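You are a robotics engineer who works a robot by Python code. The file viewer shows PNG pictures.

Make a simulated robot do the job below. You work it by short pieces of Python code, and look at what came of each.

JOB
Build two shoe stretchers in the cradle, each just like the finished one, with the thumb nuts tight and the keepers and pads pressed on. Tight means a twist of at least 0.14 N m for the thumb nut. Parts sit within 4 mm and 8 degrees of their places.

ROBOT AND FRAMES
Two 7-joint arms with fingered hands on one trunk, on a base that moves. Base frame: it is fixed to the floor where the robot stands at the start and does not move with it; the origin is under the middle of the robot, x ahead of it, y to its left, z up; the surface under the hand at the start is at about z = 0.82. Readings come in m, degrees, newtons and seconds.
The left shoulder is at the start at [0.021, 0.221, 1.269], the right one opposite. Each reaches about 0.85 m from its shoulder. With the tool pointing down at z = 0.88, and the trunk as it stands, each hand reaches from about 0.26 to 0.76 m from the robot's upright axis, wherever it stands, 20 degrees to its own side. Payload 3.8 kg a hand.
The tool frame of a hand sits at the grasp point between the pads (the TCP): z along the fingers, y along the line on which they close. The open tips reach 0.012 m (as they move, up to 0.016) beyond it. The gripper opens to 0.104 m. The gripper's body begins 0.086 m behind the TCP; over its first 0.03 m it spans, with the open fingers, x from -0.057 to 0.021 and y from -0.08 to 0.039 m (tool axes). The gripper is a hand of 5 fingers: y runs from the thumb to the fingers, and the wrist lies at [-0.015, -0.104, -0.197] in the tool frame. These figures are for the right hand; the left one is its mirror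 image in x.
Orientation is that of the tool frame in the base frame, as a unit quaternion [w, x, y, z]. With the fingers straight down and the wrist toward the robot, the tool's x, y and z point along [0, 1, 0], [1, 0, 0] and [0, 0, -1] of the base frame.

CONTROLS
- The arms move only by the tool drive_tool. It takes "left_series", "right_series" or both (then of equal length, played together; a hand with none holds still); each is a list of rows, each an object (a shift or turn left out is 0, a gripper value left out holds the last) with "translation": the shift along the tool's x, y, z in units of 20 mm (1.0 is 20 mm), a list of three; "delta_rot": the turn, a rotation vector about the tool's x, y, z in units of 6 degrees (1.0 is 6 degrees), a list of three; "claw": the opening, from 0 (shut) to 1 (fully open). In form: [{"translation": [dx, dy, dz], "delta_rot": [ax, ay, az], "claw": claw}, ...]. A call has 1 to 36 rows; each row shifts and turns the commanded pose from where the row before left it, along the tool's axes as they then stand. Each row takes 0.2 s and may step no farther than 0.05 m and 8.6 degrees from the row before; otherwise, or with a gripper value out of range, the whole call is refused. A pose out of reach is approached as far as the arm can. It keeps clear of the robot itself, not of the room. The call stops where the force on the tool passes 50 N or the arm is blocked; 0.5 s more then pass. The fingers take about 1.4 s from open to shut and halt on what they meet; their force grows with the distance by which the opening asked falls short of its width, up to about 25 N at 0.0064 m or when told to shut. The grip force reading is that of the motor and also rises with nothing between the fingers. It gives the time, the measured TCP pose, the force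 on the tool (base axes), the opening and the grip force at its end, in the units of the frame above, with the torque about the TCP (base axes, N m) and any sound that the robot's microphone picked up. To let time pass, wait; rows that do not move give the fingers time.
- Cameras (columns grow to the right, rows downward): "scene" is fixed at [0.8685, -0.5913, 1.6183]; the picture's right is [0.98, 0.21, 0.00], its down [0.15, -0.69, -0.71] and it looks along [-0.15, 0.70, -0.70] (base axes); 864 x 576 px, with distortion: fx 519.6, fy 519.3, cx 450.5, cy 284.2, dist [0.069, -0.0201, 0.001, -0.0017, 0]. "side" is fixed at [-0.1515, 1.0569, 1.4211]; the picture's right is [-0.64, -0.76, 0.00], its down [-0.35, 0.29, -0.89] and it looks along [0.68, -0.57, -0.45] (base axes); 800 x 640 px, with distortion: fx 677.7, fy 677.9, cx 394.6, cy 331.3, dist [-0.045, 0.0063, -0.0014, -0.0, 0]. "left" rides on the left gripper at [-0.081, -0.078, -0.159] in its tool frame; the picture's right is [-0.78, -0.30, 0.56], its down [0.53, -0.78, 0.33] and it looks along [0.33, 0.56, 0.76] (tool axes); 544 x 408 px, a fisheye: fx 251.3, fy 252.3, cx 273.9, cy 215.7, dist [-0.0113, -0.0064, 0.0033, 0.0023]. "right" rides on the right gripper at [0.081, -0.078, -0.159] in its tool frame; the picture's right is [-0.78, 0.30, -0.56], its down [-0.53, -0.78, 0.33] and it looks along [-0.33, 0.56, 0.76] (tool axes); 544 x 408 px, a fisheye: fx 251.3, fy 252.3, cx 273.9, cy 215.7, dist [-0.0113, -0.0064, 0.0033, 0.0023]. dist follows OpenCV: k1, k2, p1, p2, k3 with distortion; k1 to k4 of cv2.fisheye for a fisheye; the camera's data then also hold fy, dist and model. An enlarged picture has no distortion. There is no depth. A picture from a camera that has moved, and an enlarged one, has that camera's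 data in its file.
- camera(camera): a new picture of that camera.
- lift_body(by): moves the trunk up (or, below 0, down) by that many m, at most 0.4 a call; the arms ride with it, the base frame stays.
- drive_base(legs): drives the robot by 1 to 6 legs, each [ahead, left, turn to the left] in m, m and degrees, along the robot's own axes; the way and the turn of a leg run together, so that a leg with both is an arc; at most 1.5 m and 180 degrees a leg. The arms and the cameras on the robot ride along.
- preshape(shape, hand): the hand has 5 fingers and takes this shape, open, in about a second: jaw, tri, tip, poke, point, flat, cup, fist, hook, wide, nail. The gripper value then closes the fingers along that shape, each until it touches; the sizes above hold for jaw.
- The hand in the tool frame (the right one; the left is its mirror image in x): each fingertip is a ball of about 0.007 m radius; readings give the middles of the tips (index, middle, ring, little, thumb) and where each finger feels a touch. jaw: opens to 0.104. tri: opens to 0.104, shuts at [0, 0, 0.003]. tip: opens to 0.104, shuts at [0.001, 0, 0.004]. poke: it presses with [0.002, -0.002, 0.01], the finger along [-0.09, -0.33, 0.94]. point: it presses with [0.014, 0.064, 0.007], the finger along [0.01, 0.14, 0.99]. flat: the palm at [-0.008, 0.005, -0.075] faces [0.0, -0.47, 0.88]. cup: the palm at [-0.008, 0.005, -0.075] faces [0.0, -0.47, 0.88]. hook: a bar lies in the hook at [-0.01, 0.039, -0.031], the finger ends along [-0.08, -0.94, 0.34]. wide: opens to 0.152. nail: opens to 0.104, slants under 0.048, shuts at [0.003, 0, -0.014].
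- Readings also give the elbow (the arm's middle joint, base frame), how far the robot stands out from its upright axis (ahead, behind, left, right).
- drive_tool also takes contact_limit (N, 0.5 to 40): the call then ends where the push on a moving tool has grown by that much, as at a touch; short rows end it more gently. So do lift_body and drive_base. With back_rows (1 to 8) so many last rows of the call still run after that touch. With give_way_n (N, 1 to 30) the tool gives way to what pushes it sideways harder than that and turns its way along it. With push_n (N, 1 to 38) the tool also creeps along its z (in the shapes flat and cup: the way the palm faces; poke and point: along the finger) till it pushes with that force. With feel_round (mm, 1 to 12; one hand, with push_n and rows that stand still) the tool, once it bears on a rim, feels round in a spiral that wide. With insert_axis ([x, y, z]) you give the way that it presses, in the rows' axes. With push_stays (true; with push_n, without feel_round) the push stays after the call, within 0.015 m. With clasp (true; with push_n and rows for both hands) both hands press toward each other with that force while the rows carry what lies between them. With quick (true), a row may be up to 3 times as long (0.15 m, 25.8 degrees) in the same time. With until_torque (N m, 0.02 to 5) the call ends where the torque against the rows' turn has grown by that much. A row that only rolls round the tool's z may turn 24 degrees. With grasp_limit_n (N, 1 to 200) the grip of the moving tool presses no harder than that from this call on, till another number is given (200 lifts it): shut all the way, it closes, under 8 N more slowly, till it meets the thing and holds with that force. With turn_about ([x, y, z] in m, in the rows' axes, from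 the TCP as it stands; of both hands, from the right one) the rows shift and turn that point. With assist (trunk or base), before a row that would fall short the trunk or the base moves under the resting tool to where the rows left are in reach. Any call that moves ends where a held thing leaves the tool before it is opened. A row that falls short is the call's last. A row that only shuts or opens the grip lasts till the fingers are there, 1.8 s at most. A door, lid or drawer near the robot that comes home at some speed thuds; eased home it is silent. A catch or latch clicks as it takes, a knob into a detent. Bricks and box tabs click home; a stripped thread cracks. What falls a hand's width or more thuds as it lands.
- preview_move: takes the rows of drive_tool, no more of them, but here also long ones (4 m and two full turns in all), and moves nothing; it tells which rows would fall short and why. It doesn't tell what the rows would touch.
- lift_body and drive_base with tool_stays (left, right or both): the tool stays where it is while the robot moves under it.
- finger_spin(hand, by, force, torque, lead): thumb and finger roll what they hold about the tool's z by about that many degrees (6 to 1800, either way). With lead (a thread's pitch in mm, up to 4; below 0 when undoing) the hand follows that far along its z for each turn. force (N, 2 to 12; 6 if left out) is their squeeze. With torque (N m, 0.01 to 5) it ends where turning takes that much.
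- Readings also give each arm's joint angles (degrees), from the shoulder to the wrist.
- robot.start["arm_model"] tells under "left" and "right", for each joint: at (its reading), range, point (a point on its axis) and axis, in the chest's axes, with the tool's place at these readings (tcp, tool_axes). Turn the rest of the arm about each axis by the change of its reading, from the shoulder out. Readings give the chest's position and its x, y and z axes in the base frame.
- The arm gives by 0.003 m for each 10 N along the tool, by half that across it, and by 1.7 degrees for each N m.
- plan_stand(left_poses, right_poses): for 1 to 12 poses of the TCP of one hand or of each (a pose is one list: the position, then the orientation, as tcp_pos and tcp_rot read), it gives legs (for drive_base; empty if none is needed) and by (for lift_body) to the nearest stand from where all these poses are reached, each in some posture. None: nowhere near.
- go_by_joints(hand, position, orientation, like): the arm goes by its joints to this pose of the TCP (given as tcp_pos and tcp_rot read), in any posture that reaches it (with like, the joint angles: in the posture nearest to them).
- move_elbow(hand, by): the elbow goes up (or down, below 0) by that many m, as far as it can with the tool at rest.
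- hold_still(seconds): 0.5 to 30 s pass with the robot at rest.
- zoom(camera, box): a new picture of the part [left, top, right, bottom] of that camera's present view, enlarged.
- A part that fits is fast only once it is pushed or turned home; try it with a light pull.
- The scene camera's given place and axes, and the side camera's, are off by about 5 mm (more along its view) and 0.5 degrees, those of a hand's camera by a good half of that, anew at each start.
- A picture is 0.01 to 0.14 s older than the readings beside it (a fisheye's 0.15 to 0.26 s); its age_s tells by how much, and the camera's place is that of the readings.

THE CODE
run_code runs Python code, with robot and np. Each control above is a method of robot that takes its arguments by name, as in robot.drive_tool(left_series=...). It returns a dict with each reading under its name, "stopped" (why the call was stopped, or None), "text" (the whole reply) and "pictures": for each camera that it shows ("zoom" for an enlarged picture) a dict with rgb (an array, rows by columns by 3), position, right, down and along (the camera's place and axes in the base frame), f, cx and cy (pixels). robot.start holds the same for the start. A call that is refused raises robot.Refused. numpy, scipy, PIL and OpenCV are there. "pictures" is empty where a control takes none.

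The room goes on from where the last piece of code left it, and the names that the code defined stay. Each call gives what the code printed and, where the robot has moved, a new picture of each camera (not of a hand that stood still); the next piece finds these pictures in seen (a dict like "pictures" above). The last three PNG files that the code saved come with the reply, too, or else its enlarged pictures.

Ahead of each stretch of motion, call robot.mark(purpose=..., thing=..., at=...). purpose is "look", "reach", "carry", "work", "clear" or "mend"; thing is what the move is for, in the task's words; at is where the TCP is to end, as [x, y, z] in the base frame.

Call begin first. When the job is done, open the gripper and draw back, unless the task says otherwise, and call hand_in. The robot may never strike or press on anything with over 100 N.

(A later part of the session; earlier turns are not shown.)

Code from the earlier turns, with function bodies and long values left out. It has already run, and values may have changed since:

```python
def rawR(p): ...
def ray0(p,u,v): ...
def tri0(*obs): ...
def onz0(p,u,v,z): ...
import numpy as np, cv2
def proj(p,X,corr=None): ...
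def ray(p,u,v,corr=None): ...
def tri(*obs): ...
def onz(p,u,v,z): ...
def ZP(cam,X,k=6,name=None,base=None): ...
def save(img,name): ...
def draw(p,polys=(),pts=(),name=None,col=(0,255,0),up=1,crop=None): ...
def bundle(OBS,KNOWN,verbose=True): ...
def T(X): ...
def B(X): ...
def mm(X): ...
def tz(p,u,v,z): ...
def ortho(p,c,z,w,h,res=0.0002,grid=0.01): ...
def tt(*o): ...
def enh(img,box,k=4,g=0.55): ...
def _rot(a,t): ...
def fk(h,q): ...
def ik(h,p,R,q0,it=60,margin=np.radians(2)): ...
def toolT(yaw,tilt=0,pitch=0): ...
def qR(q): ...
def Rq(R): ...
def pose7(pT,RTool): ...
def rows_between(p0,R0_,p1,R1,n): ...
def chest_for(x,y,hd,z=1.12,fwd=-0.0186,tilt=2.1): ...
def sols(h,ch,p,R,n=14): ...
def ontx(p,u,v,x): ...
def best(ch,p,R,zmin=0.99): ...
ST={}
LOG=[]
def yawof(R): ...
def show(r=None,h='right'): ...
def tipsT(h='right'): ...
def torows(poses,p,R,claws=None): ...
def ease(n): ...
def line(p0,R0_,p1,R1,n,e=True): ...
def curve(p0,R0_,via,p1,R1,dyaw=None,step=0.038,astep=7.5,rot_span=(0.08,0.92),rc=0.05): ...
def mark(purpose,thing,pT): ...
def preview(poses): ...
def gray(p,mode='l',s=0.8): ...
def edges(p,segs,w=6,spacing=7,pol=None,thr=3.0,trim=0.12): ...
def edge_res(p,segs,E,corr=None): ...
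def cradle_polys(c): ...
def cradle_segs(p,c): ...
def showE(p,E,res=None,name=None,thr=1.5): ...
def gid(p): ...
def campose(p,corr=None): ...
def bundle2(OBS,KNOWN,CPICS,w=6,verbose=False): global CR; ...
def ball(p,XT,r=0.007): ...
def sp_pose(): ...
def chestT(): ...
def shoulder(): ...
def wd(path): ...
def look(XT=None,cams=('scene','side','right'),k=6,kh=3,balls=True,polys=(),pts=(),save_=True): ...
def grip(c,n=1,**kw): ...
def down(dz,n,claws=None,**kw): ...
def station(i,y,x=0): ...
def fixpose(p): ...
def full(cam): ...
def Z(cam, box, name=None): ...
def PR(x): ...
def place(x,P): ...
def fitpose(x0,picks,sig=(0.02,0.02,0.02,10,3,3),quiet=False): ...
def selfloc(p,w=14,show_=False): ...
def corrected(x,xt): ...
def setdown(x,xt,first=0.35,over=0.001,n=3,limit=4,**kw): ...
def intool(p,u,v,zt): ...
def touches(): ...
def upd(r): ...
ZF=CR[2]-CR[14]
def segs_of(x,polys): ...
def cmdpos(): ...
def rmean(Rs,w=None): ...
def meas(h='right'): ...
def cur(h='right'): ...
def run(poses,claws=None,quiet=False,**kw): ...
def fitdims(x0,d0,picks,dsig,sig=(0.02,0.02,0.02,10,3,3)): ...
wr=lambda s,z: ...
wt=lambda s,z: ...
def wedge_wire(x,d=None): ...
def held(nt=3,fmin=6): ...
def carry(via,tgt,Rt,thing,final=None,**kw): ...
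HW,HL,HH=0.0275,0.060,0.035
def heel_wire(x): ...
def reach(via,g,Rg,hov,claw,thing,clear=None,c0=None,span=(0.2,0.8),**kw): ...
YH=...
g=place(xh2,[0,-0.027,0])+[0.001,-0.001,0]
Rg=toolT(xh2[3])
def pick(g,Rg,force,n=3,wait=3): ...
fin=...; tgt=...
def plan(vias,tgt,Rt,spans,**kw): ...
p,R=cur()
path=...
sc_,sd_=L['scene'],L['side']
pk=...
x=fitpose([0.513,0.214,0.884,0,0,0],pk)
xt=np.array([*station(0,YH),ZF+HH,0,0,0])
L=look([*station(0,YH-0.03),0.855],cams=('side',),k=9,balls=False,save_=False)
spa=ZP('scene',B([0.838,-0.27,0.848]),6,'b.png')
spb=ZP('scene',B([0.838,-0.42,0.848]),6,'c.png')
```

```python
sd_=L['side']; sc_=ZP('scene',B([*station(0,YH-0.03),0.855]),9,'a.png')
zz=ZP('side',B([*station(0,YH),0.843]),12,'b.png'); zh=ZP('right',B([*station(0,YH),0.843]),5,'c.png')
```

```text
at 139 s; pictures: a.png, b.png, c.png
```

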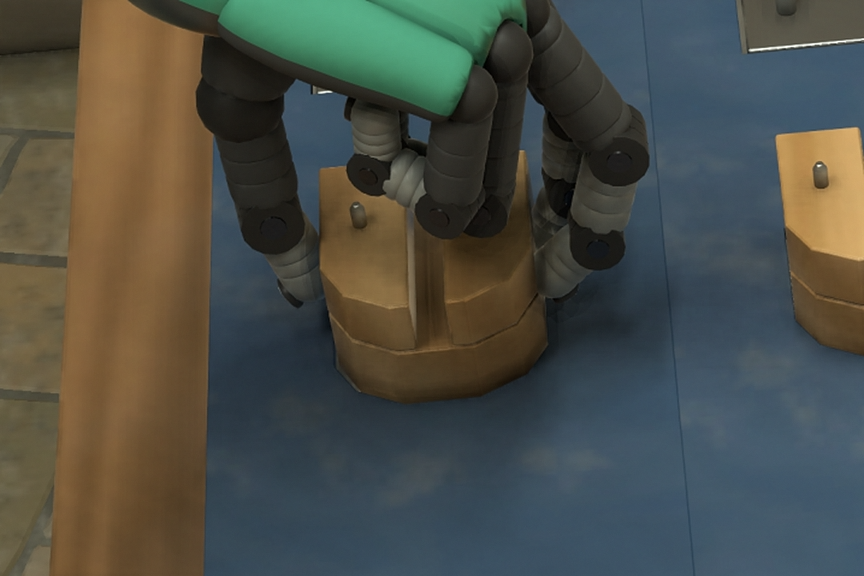

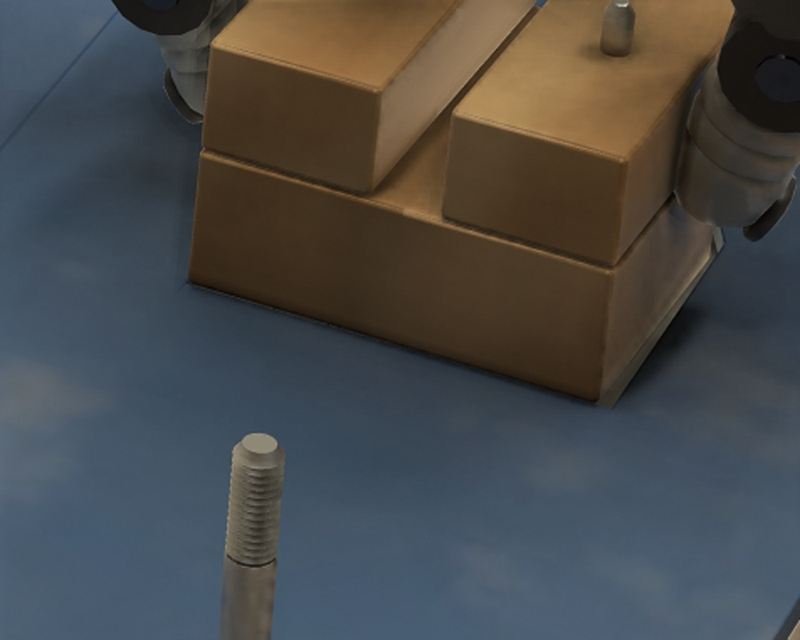

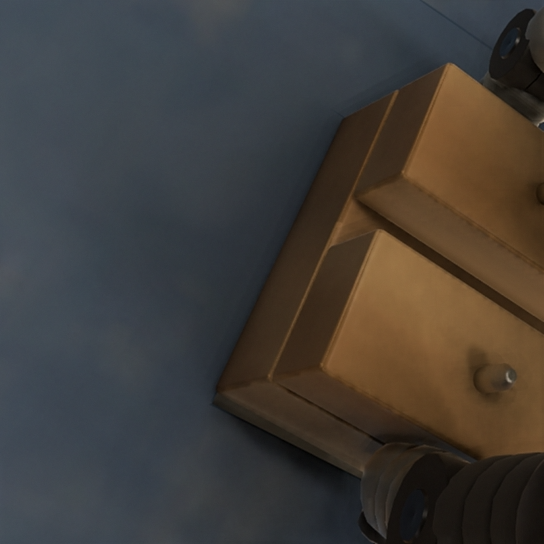

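```python
p,R=cur(); d=np.array([-0.0008,-0.0014,0])
r=run([(p+d+[0,0,0.0003],R),(p+d-[0,0,0.001],R),(p+d-[0,0,0.0025],R)],contact_limit=5)
L=look([*station(0,YH-0.03),0.855],cams=('side',),k=9,balls=False,save_=False)
draw(L['side'],heel_wire(xt),name='a.png')
```

```text
t 139.5 stop: None | tcp [514.  186.2 862. ] yaw -0.1 lean [-0.4 -0.4] F [-0.2  2.3  1.1] M [ 0.01 -0.    0.  ] w 0.048 g 14.3
   q [-55.9, 139.4, 37.4, 126.9, 62.6, -80.8, 146.4] elbow [ 0.575 -0.031  1.268] chest z 1.1813
   > right_touch: [[0.0086, 0.027, 0.004], [-0.0095, 0.0272, 0.0037], -, -, [0.0003, -0.0299, 0.0036]]
   > right joints allow a turn about the tool's z of: [40.0, -360.0]
at 139 s; pictures: scene, side, a.png
```

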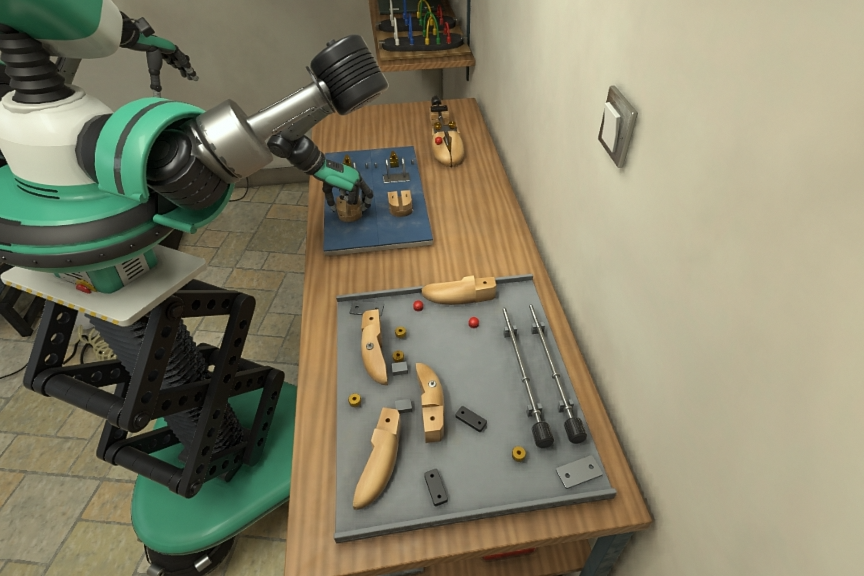

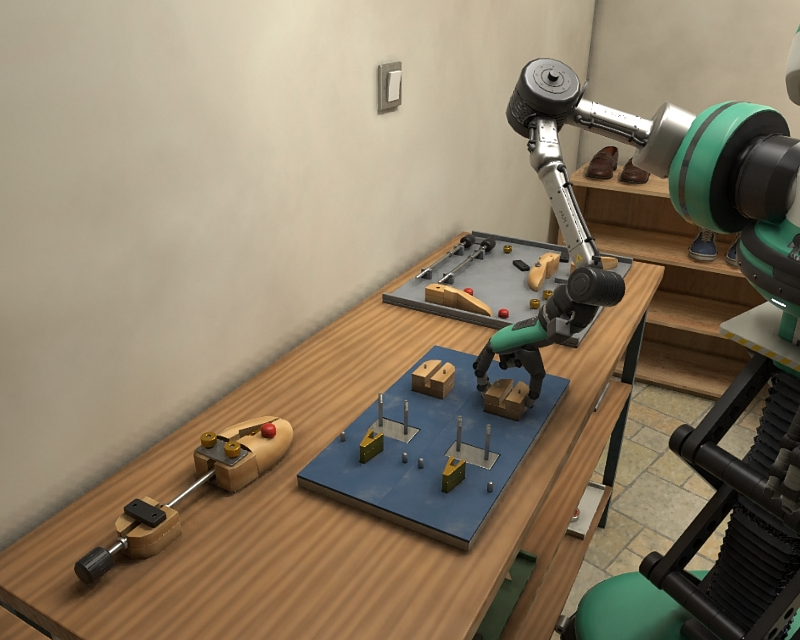

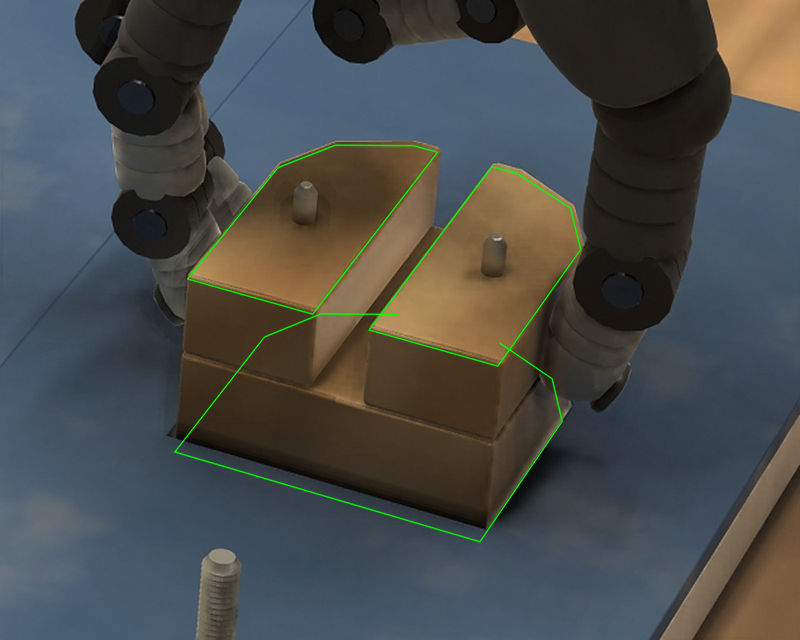

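```python
ZS=0.8481
for nm,pts in [('near',[(spa,297,121),(spa,425,542),(spb,288,131),(spb,349,331)]),('far',[(spa,457,102),(spa,605,519),(spb,469,107),(spb,539,306)])]:
    print(nm,[mm(tz(p,u,v,ZS)[:2]).tolist() for p,u,v in pts])
def reach(via,g,Rg,hov,claw,thing,c0=None,span=(0.2,0.8),spans=((0.15,0.85),(0.3,0.9),(0.1,0.6)),vias=None,**kw):
    path=plan(vias or [via],g+[0,0,hov],Rg,spans,**kw)
    if path is None: return None
    c0=ST['right_gripper_width']/0.104 if c0 is None else c0; n=len(path)
    cl=[c0+(claw-c0)*np.clip(((i+1)/n-span[0])/(span[1]-span[0]),0,1) for i in range(n)]
    mark('reach',thing,g); r=run(path,claws=cl); print('  aim',mm(g+[0,0,hov])); return r
p,R=cur(); mark('clear','second heel',p+[0,0,0.06])
r=grip(0.66,quiet=True)
g=np.array([0.8112,-0.343,0.8513]); Rg=toolT(-0.2); p,R=cur()
r=reach([p+[0,0,0.075],[0.74,0.02,0.94],g+[0,0,0.08]],g,Rg,0.016,0.22,'first spindle',c0=0.66,rc=0.08,spans=[(0.1,0.9)])
if r: L=look(g,k=9,kh=4)
```

```text
near [[811.9, -192.4], [810.9, -362.4], [810.9, -362.5], [810.6, -430.1]]
far [[866.9, -192.6], [865.9, -363.0], [866.0, -362.8], [865.4, -430.8]]
preview(25): every row is in reach
span (0.1, 0.9) wrist 0.3 0.48
t 146.7 stop: None | tcp [ 810.  -344.9  868.1] yaw -0.2 lean [-0.1 -0. ] F [-0.6 -0.8 -0.3] M [ 0.01  0.02 -0.02] w 0.0223 g 0.1
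   q [-39.4, 33.5, 76.4, 90.4, 51.5, -65.1, 3.1] elbow [ 0.379 -0.352  1.014] chest z 1.1816
   > right joints allow a turn about the tool's z of: [140.0, -80.0]
  aim [ 811.2 -343.   867.3]
at 147 s; pictures: scene, right, side, a.png, b.png, c.png
```

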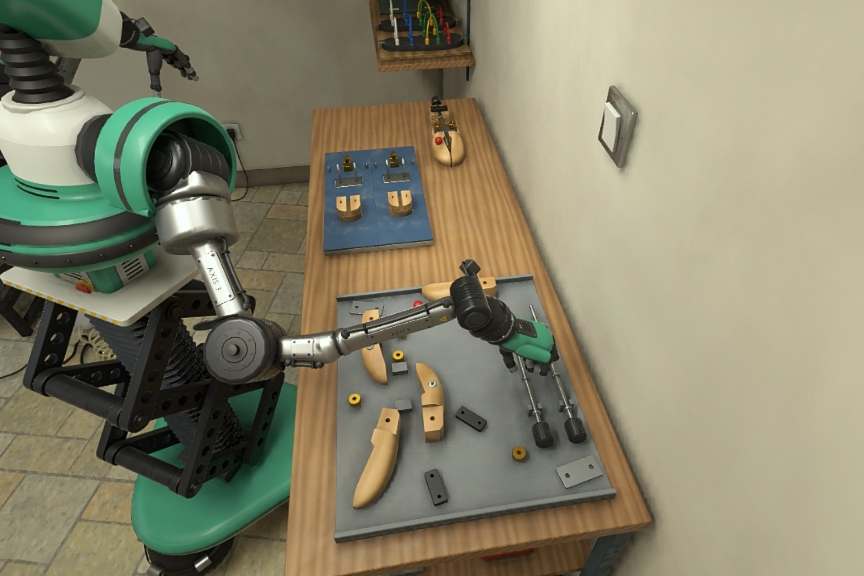

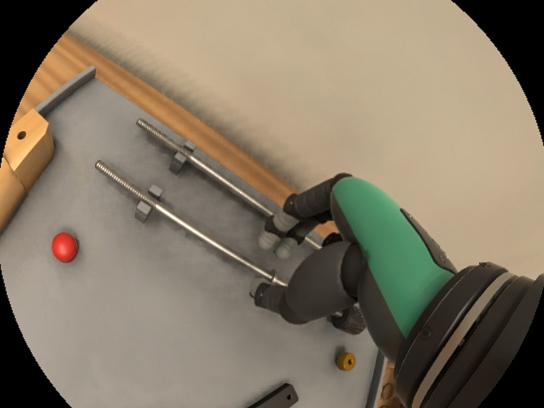

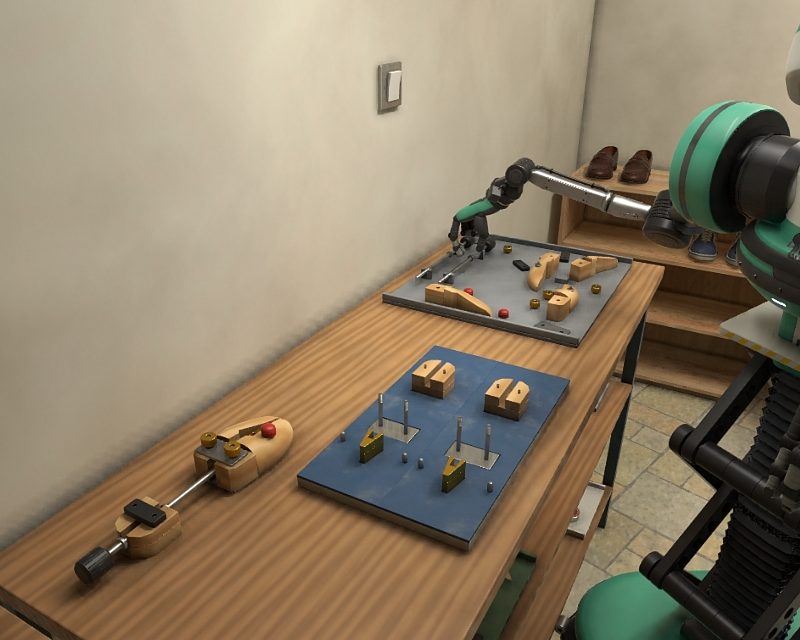

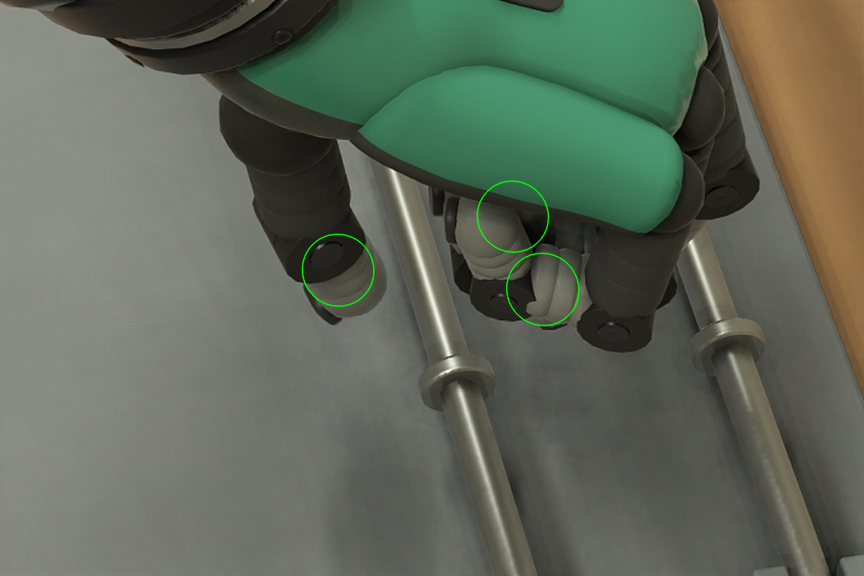

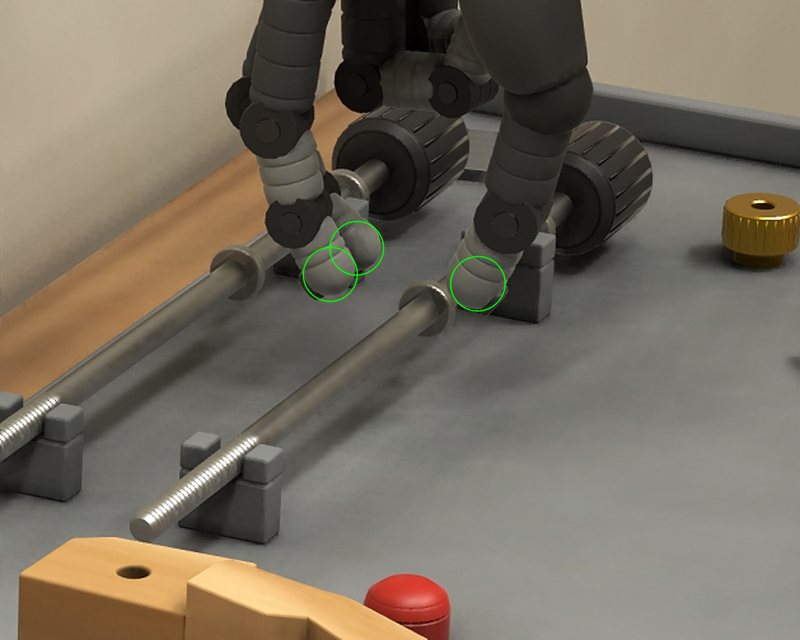

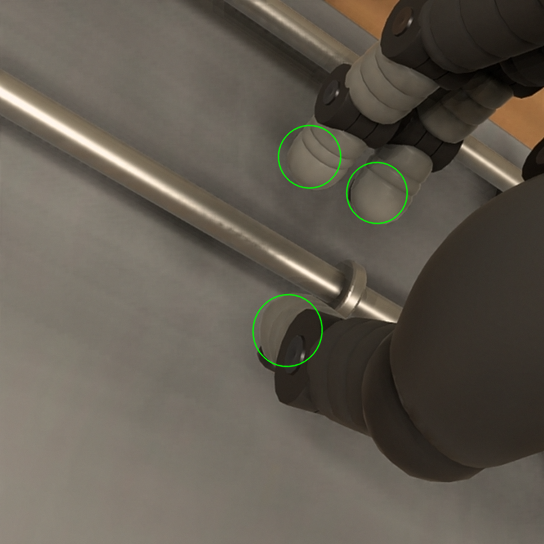

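```python
print('thumb seen',tt((L['scene'],349,283),(L['side'],479,283)),'read',mm(tipsT()[4]),mm(ST['right_fingertips']))
cs=ZP('scene',B([0.575,0.28,0.86]),7,'c.png'); cs1=ZP('side',B([0.513,0.29,0.86]),4.5); cs2=ZP('side',B([0.638,0.29,0.86]),4.5)
g=np.array([0.8115,-0.343,0.8516])
r=pick(g,Rg,6,n=3,wait=4); print(mm(ST['right_fingertips']))
L=look(g,cams=('side','right'),k=12,kh=5,balls=False)
```

```text
thumb seen (array([ 791.1, -347.2,  864.1]), [0.45, 0.45]) read [ 789.9 -344.1  865. ] [[  9.1  17.7   4.8]
 [ -9.6  18.6   3.8]
 [-25.   -6.5 -54.6]
 [-36.9  -7.9 -60.8]
 [  0.7 -20.1   3.1]]
preview(3): every row is in reach
t 149.6 stop: None | tcp [ 811.2 -342.7  851.2] yaw -0.2 lean [-0. -0.] F [ 0.2  0.  -0.2] M [ 0.01 -0.01 -0.02] w 0.0027 g 6.0
   q [-38.2, 33.2, 74.2, 89.1, 50.5, -63.0, 3.0] elbow [ 0.381 -0.349  1.008] chest z 1.1816
   > right_mean force: [0.18, 0.0, 0.14]
   > right_touch: [[0.0087, 0.003, 0.0051], [-0.008, 0.003, 0.0025], -, -, [0.0005, -0.0044, 0.0036]]
   > right joints allow a turn about the tool's z of: [140.0, -80.0]
[[  8.2   7.9   4.2]
 [ -9.1   8.5   4.7]
 [-26.3  -6.9 -64.1]
 [-36.2  -7.7 -67.8]
 [  0.  -10.2   2.8]]
at 150 s; pictures: scene, right, side, c.png, a.png, b.png
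```

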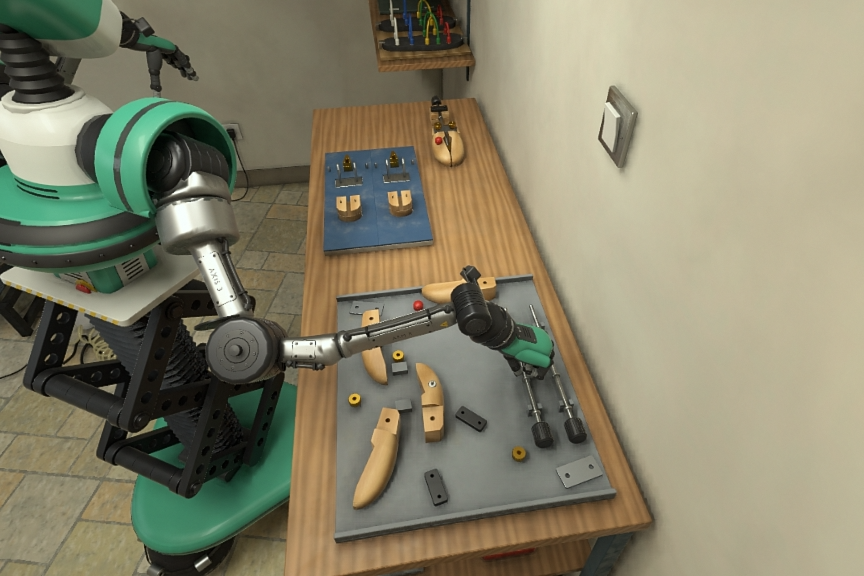

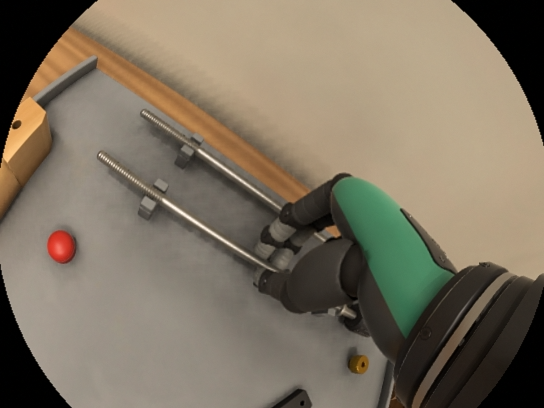

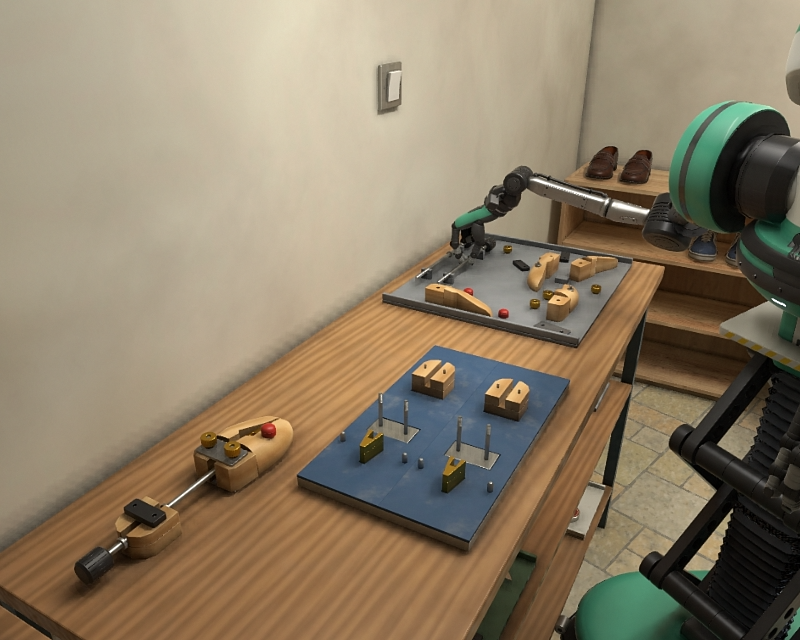

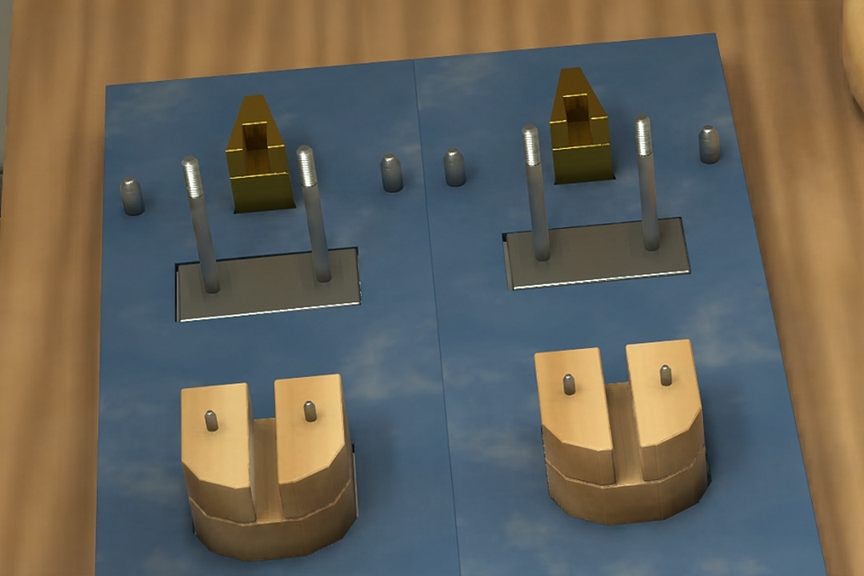

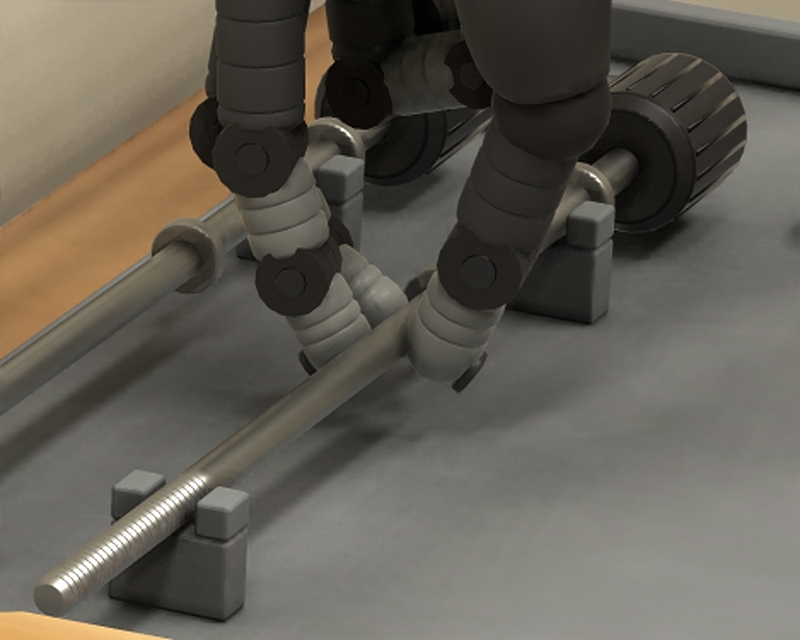

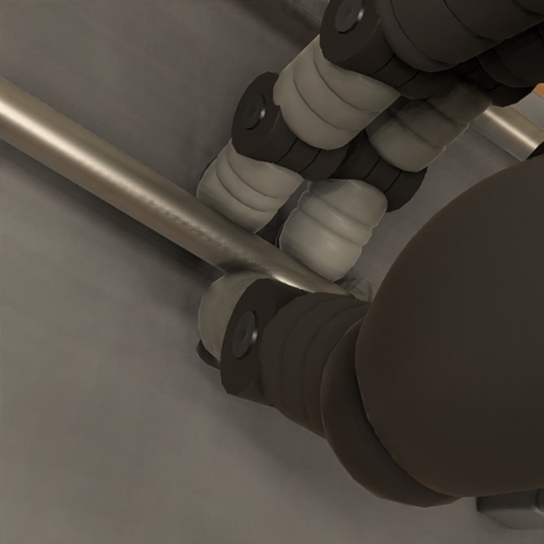

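```python
mark('carry','first spindle',[*station(0,YH+0.004+0.0195),0.8636])
p,R=cur(); r=run([(p,R),(p+[0,0,0.002],R),(p+[0,0,0.005],R),(p+[0,0,0.009],R)],grasp_limit_n=10); print(mm(ST['right_fingertips']))
a_=ZP('side',B([0.811,-0.33,0.857]),7,'a.png'); b_=ZP('scene',B([0.811,-0.33,0.857]),3,'b.png')
```

```text
t 151.0 stop: None | tcp [ 812.  -342.4  860.5] yaw -0.2 lean [-0.1 -0. ] F [-0.4 -0.4 -1.5] M [ 0.03 -0.01  0.01] w 0.0022 g 10.3
   q [-38.5, 33.5, 75.1, 89.7, 50.8, -64.1, 3.3] elbow [ 0.382 -0.349  1.012] chest z 1.1816
   > right_touch: [[0.0092, 0.0031, 0.0043], [-0.0088, 0.0029, 0.0041], -, -, [-0.0001, -0.0045, 0.0028]]
   > right joints allow a turn about the tool's z of: [110.0, -80.0]
[[  7.4   7.9   4.1]
 [ -9.1   8.5   4.7]
 [-24.7  -4.  -65.9]
 [-36.7  -4.8 -70.5]
 [ -0.9  -9.6   3.4]]
at 151 s; pictures: scene, right, side, a.png, b.png
```

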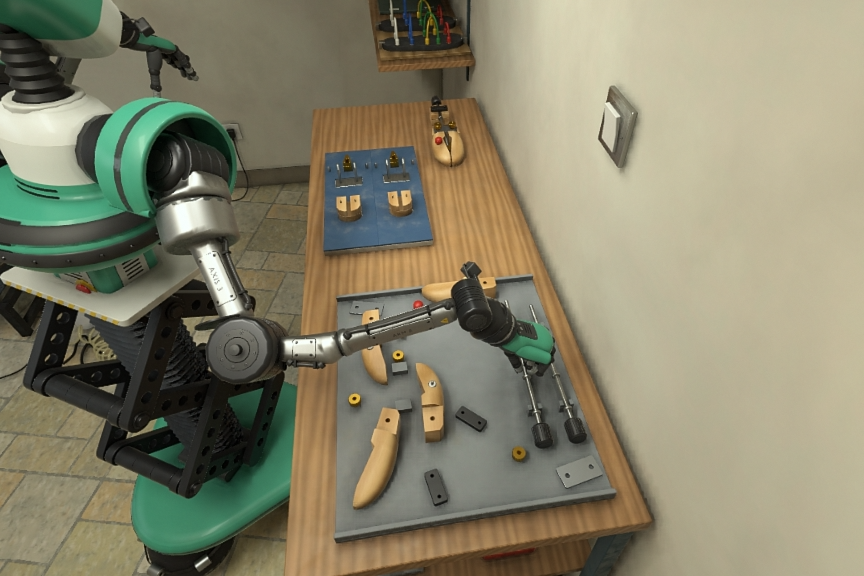

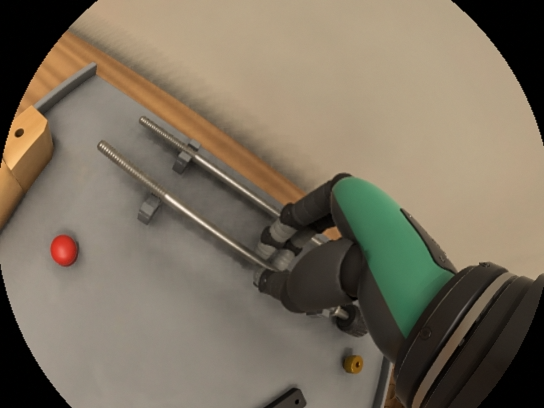

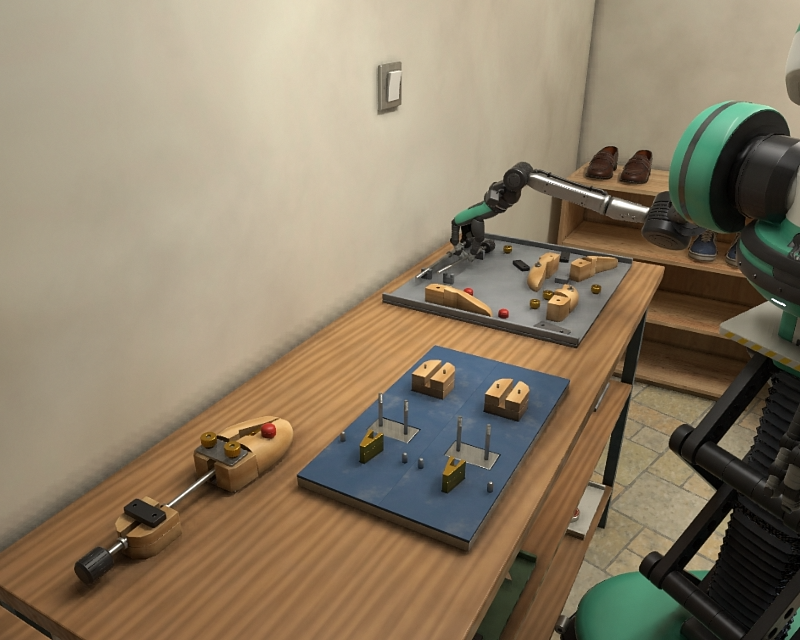

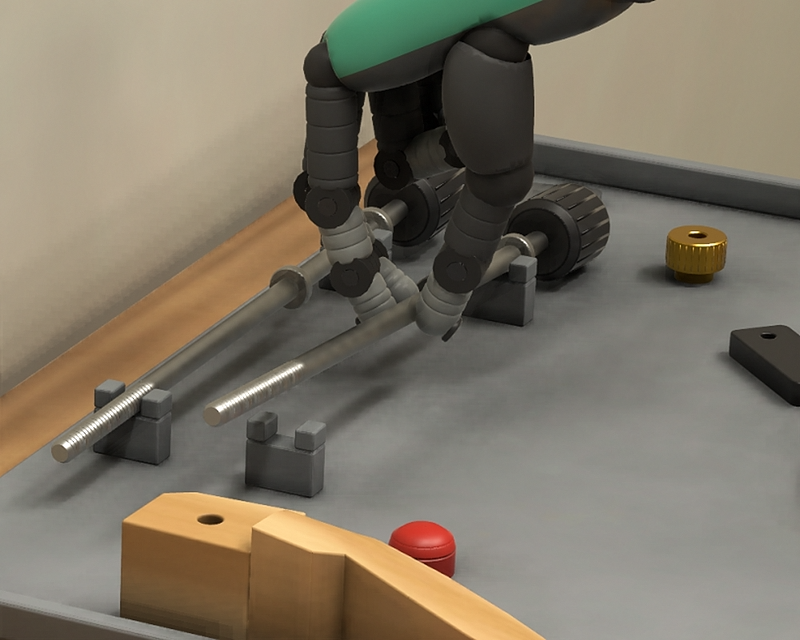

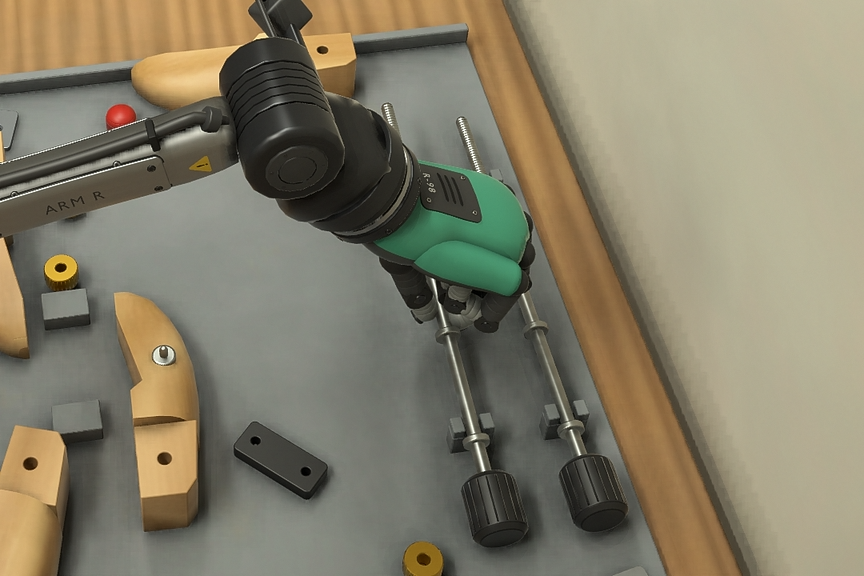

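```python
Fs=[];Ms=[]
for i in range(8):
    r=upd(robot.hold_still(seconds=0.5)); Fs.append(T(r['right_force'])); Ms.append(T(r['right_moment']))
print(r['text'])
print(np.round(Fs,2),np.round(Ms,3)); print(np.mean(Fs,0),np.mean(Ms,0))
a2=ZP('side',B([0.811,-0.33,0.857]),7,'a.png'); b2=ZP('scene',B([0.811,-0.33,0.857]),3)
print('tip',tt((b_,387,106),(a_,213,415)),'rear collar',tt((b_,477,440),(a_,518,248)))
```

```text
clock: 155.1
left_tcp_pos: [-0.0369, 0.4833, 1.055]
left_tcp_rot: [-0.001, 0.093, 0.996, 0.0]
left_force: [-0.1, -0.3, 0.3]
left_mean force: [-0.13, 0.07, 0.04]
left_moment: [0.02, 0.01, 0.0]
left_gripper_width: 0.1035
left_grasp_force: 0.1
left_shape: jaw
left_fingertips: [[-0.0065, 0.0586, 0.0034], [0.0115, 0.0587, 0.0041], [0.0285, 0.0601, 0.0], [0.0426, 0.0576, -0.0191], [0.0, -0.0591, 0.0018]]
left_joint angles: [42.2, 41.9, -12.3, 130.5, 43.9, -111.2, 36.4]
left_elbow: [-0.2645, 0.2641, 1.0125]
right_tcp_pos: [0.882, -0.027, 0.8608]
right_tcp_rot: [0.001, 0.568, 0.823, 0.001]
right_force: [1.2, -0.1, 0.1]
right_mean force: [0.16, -0.02, -1.0]
right_moment: [0.0, 0.0, -0.03]
right_gripper_width: 0.002
right_grasp_force: 10.3
right_shape: tri
right_fingertips: [[0.0074, 0.0079, 0.0041], [-0.0091, 0.0085, 0.0047], [-0.0247, -0.004, -0.0659], [-0.0367, -0.0048, -0.0705], [-0.0009, -0.0096, 0.0034]]
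right_touch: [[0.0087, 0.003, 0.0041], [-0.0091, 0.0036, 0.0032], -, -, [-0.0003, -0.0054, 0.0033]]
right_joint angles: [-38.5, 33.5, 75.1, 89.7, 50.8, -64.1, 3.3]
right_elbow: [0.4817, -0.1881, 1.0116]
trunk travel left (down, up): [-0.253, 0.203]
robot x, y, heading: [0.1025, -0.0043, 79.5]
stands out: [0.527, 0.357, 0.489, 0.822]
chest position: [0.1041, -0.0014, 1.1816]
chest axes: [[0.1835, 0.9769, -0.1091], [-0.9828, 0.1846, 0.0002], [0.0203, 0.1072, 0.994]]
[[ 0.04  0.09 -0.8 ]
 [-0.17  0.39 -1.2 ]
 [ 0.73 -0.6  -1.4 ]
 [-0.11  0.26 -1.2 ]
 [-0.5   1.48 -0.2 ]
 [ 0.56 -0.22 -0.8 ]
 [ 0.52  0.23 -0.9 ]
 [ 1.08 -0.52  0.1 ]] [[ 0.026  0.011 -0.01 ]
 [ 0.032 -0.001  0.   ]
 [ 0.075 -0.029 -0.02 ]
 [ 0.042  0.027  0.   ]
 [-0.004 -0.009 -0.02 ]
 [ 0.057  0.01   0.02 ]
 [ 0.026  0.011  0.   ]
 [ 0.     0.    -0.03 ]]
[ 0.2675  0.1381 -0.8   ] [ 0.0318  0.0025 -0.0075]
tip (array([ 814.4, -192.1,  870.9]), [0.05, 0.05]) rear collar (array([ 810.4, -430.7,  850.6]), [0.48, 0.48])
at 155 s; pictures: scene, side, a.png
```

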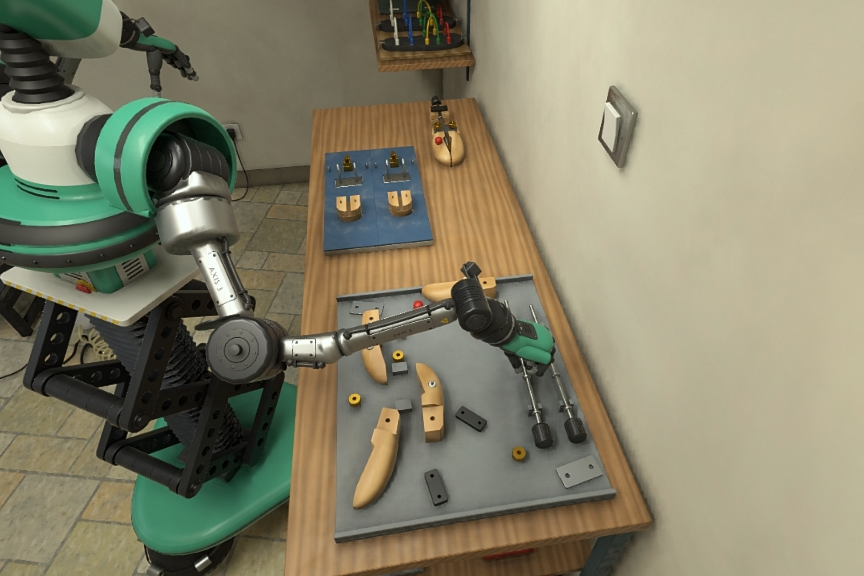

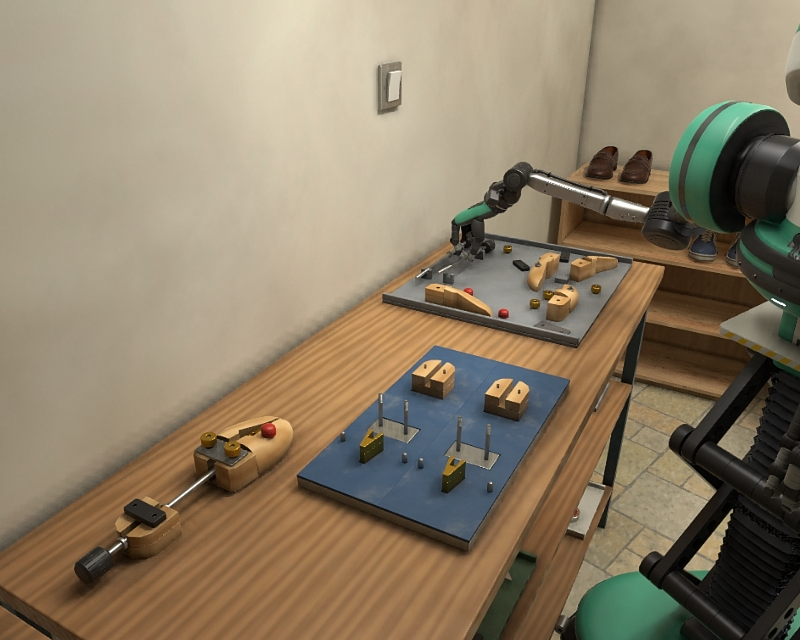

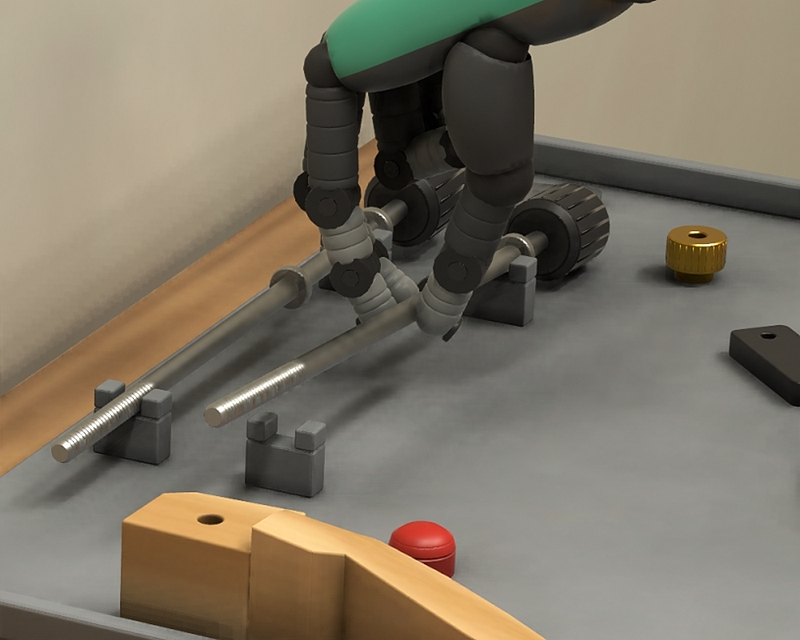

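```python
print(np.mean([T(l['right_mean force']) for l in LOG[-8:]],0))
YS=YH+0.0042
fin=np.array([*station(0,YS+0.0195,0.0005),0.8636]); tgt=fin+[0,0,0.025]; p,R=cur()
Rt=toolT(0.8,-4.9)
path=plan([[p+[0,0,0.085],[0.76,-0.05,0.945],tgt+[0.0,0,0.06]],[p+[0,0,0.085],[0.76,0.05,0.945],tgt+[0.0,0,0.06]]],tgt,Rt,[(0.0,0.3)],rc=0.06,step=0.028)
if path:
    mark('carry','first spindle',fin); r=run(path,grasp_limit_n=14); print(mm(tgt))
    L=look([*station(0,-0.04),0.875],k=4,kh=1.6,balls=False)
```

```text
[ 0.0199  0.1075 -0.8262]
preview(36): every row is in reach
span (0.0, 0.3) wrist 0.31 0.48
t 160.2 stop: stopped in row 24 (right hand): the held thing left the tool; the commanded pose is now the measured one | tcp [660.   65.5 946. ] yaw 0.9 lean [-0.1 -4.9] F [-0.6  0.1 -0.3] M [ 0.02  0.   -0.03] w 0.0 g 14.0
   q [-28.1, 84.6, 29.9, 131.0, 46.6, -96.8, 91.8] elbow [ 0.562 -0.263  1.151] chest z 1.1802
   > right joints allow a turn about the tool's z of: [100.0, -250.0]
   > stopped in row 24 (right hand): the held thing left the tool; the commanded pose is now the measured one
[513.5 237.5 888.6]
at 161 s; pictures: scene, right, side, a.png, b.png, c.png
```

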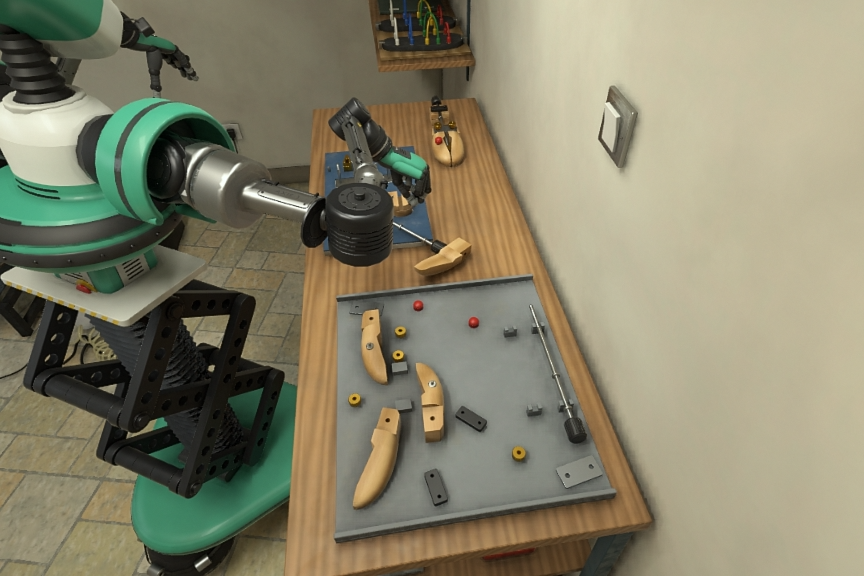

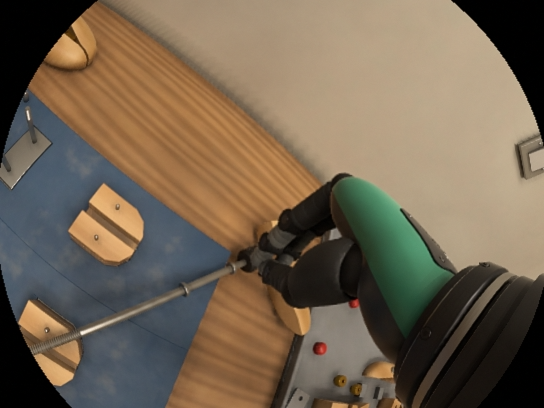

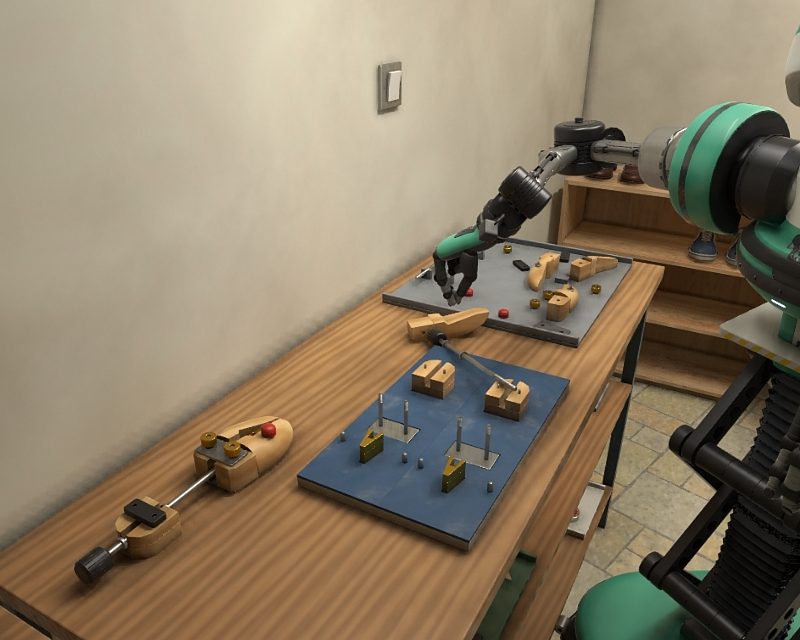

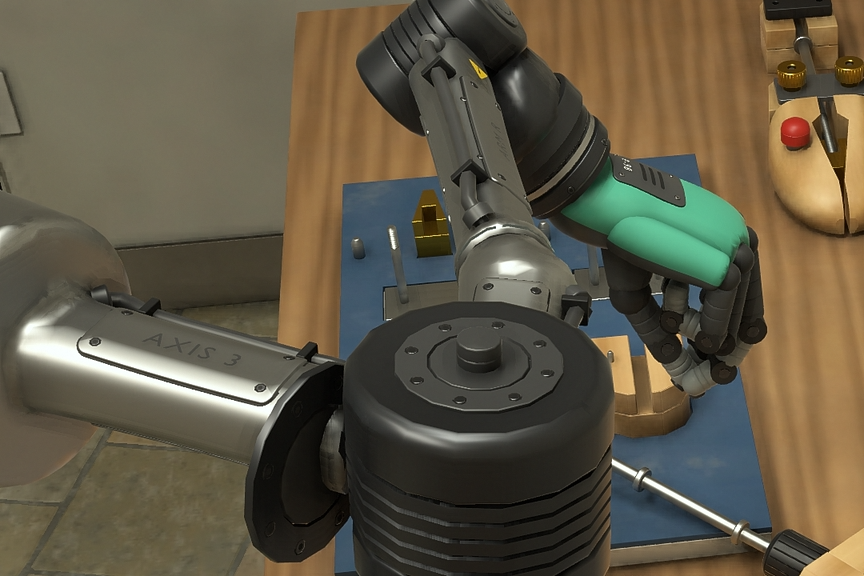

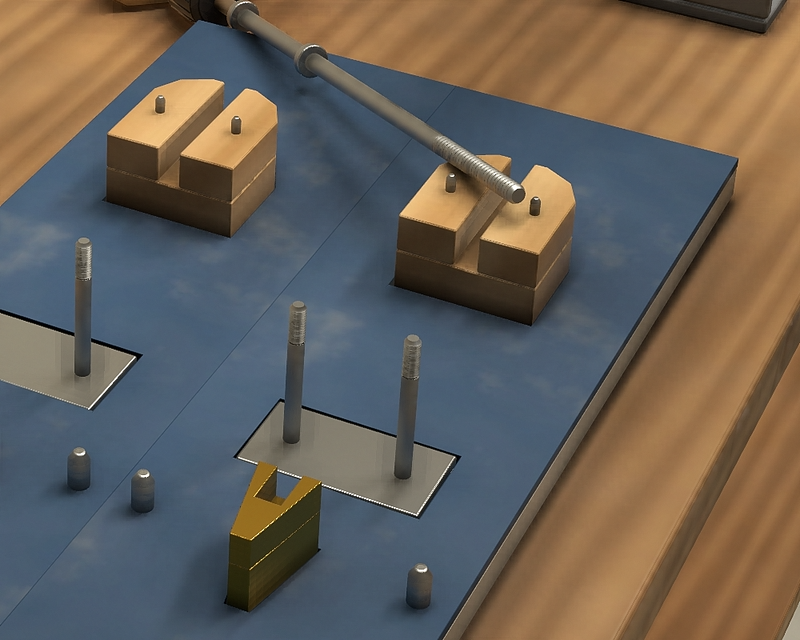

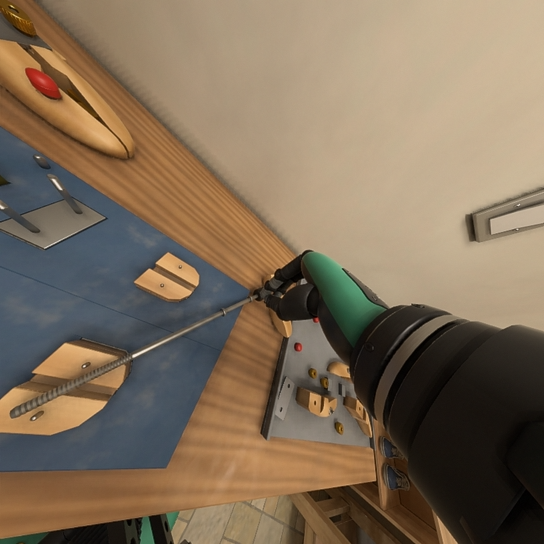

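```python
print([l for l in LOG[-1]['text'].split('\n') if not l.startswith(('left','chest'))])
r=upd(robot.hold_still(seconds=1.0)); show(r)
e_s=ZP('scene',B([0.70,0.03,0.84]),6,'a.png'); e_d=ZP('side',B([0.66,0.06,0.85]),5,'b.png'); e_h=ZP('right',B([0.66,0.05,0.85]),2.2,'c.png')
```

```text
['clock: 160.2', 'right_tcp_pos: [0.5924, 0.2982, 0.946]', 'right_tcp_rot: [0.036, 0.558, 0.829, -0.021]', 'right_force: [-0.6, -0.1, -0.3]', 'right_moment: [0.02, 0.01, -0.03]', 'right_gripper_width: 0.0', 'right_grasp_force: 14.0', 'right_shape: tri', 'right_fingertips: [[0.0093, 0.0025, 0.003], [-0.0093, 0.0018, 0.0025], [-0.0247, -0.004, -0.0659], [-0.0367, -0.0048, -0.0705], [0.0007, -0.0026, 0.0007]]', 'right_joint angles: [-28.1, 84.6, 29.9, 131.0, 46.6, -96.8, 91.8]', 'right_elbow: [0.6194, -0.0437, 1.1507]', "right joints allow a turn about the tool's z of: [100.0, -250.0]", 'trunk travel left (down, up): [-0.252, 0.205]', 'robot x, y, heading: [0.1026, -0.0043, 79.5]', 'stands out: [0.526, 0.357, 0.488, 0.585]', 'stopped in row 24 (right hand): the held thing left the tool; the commanded pose is now the measured one']
t 161.5 stop: None | tcp [660.   65.5 946. ] yaw 0.9 lean [-0.1 -4.9] F [ 0.1 -0.3  0.3] M [0. 0. 0.] w 0.0 g 13.9
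   q [-28.1, 84.5, 29.9, 131.0, 46.5, -96.8, 91.7] elbow [ 0.559 -0.262  1.148] chest z 1.1803
   > right_mean force: [0.05, 0.18, -0.12]
at 162 s; pictures: scene, side, a.png, b.png, c.png
```

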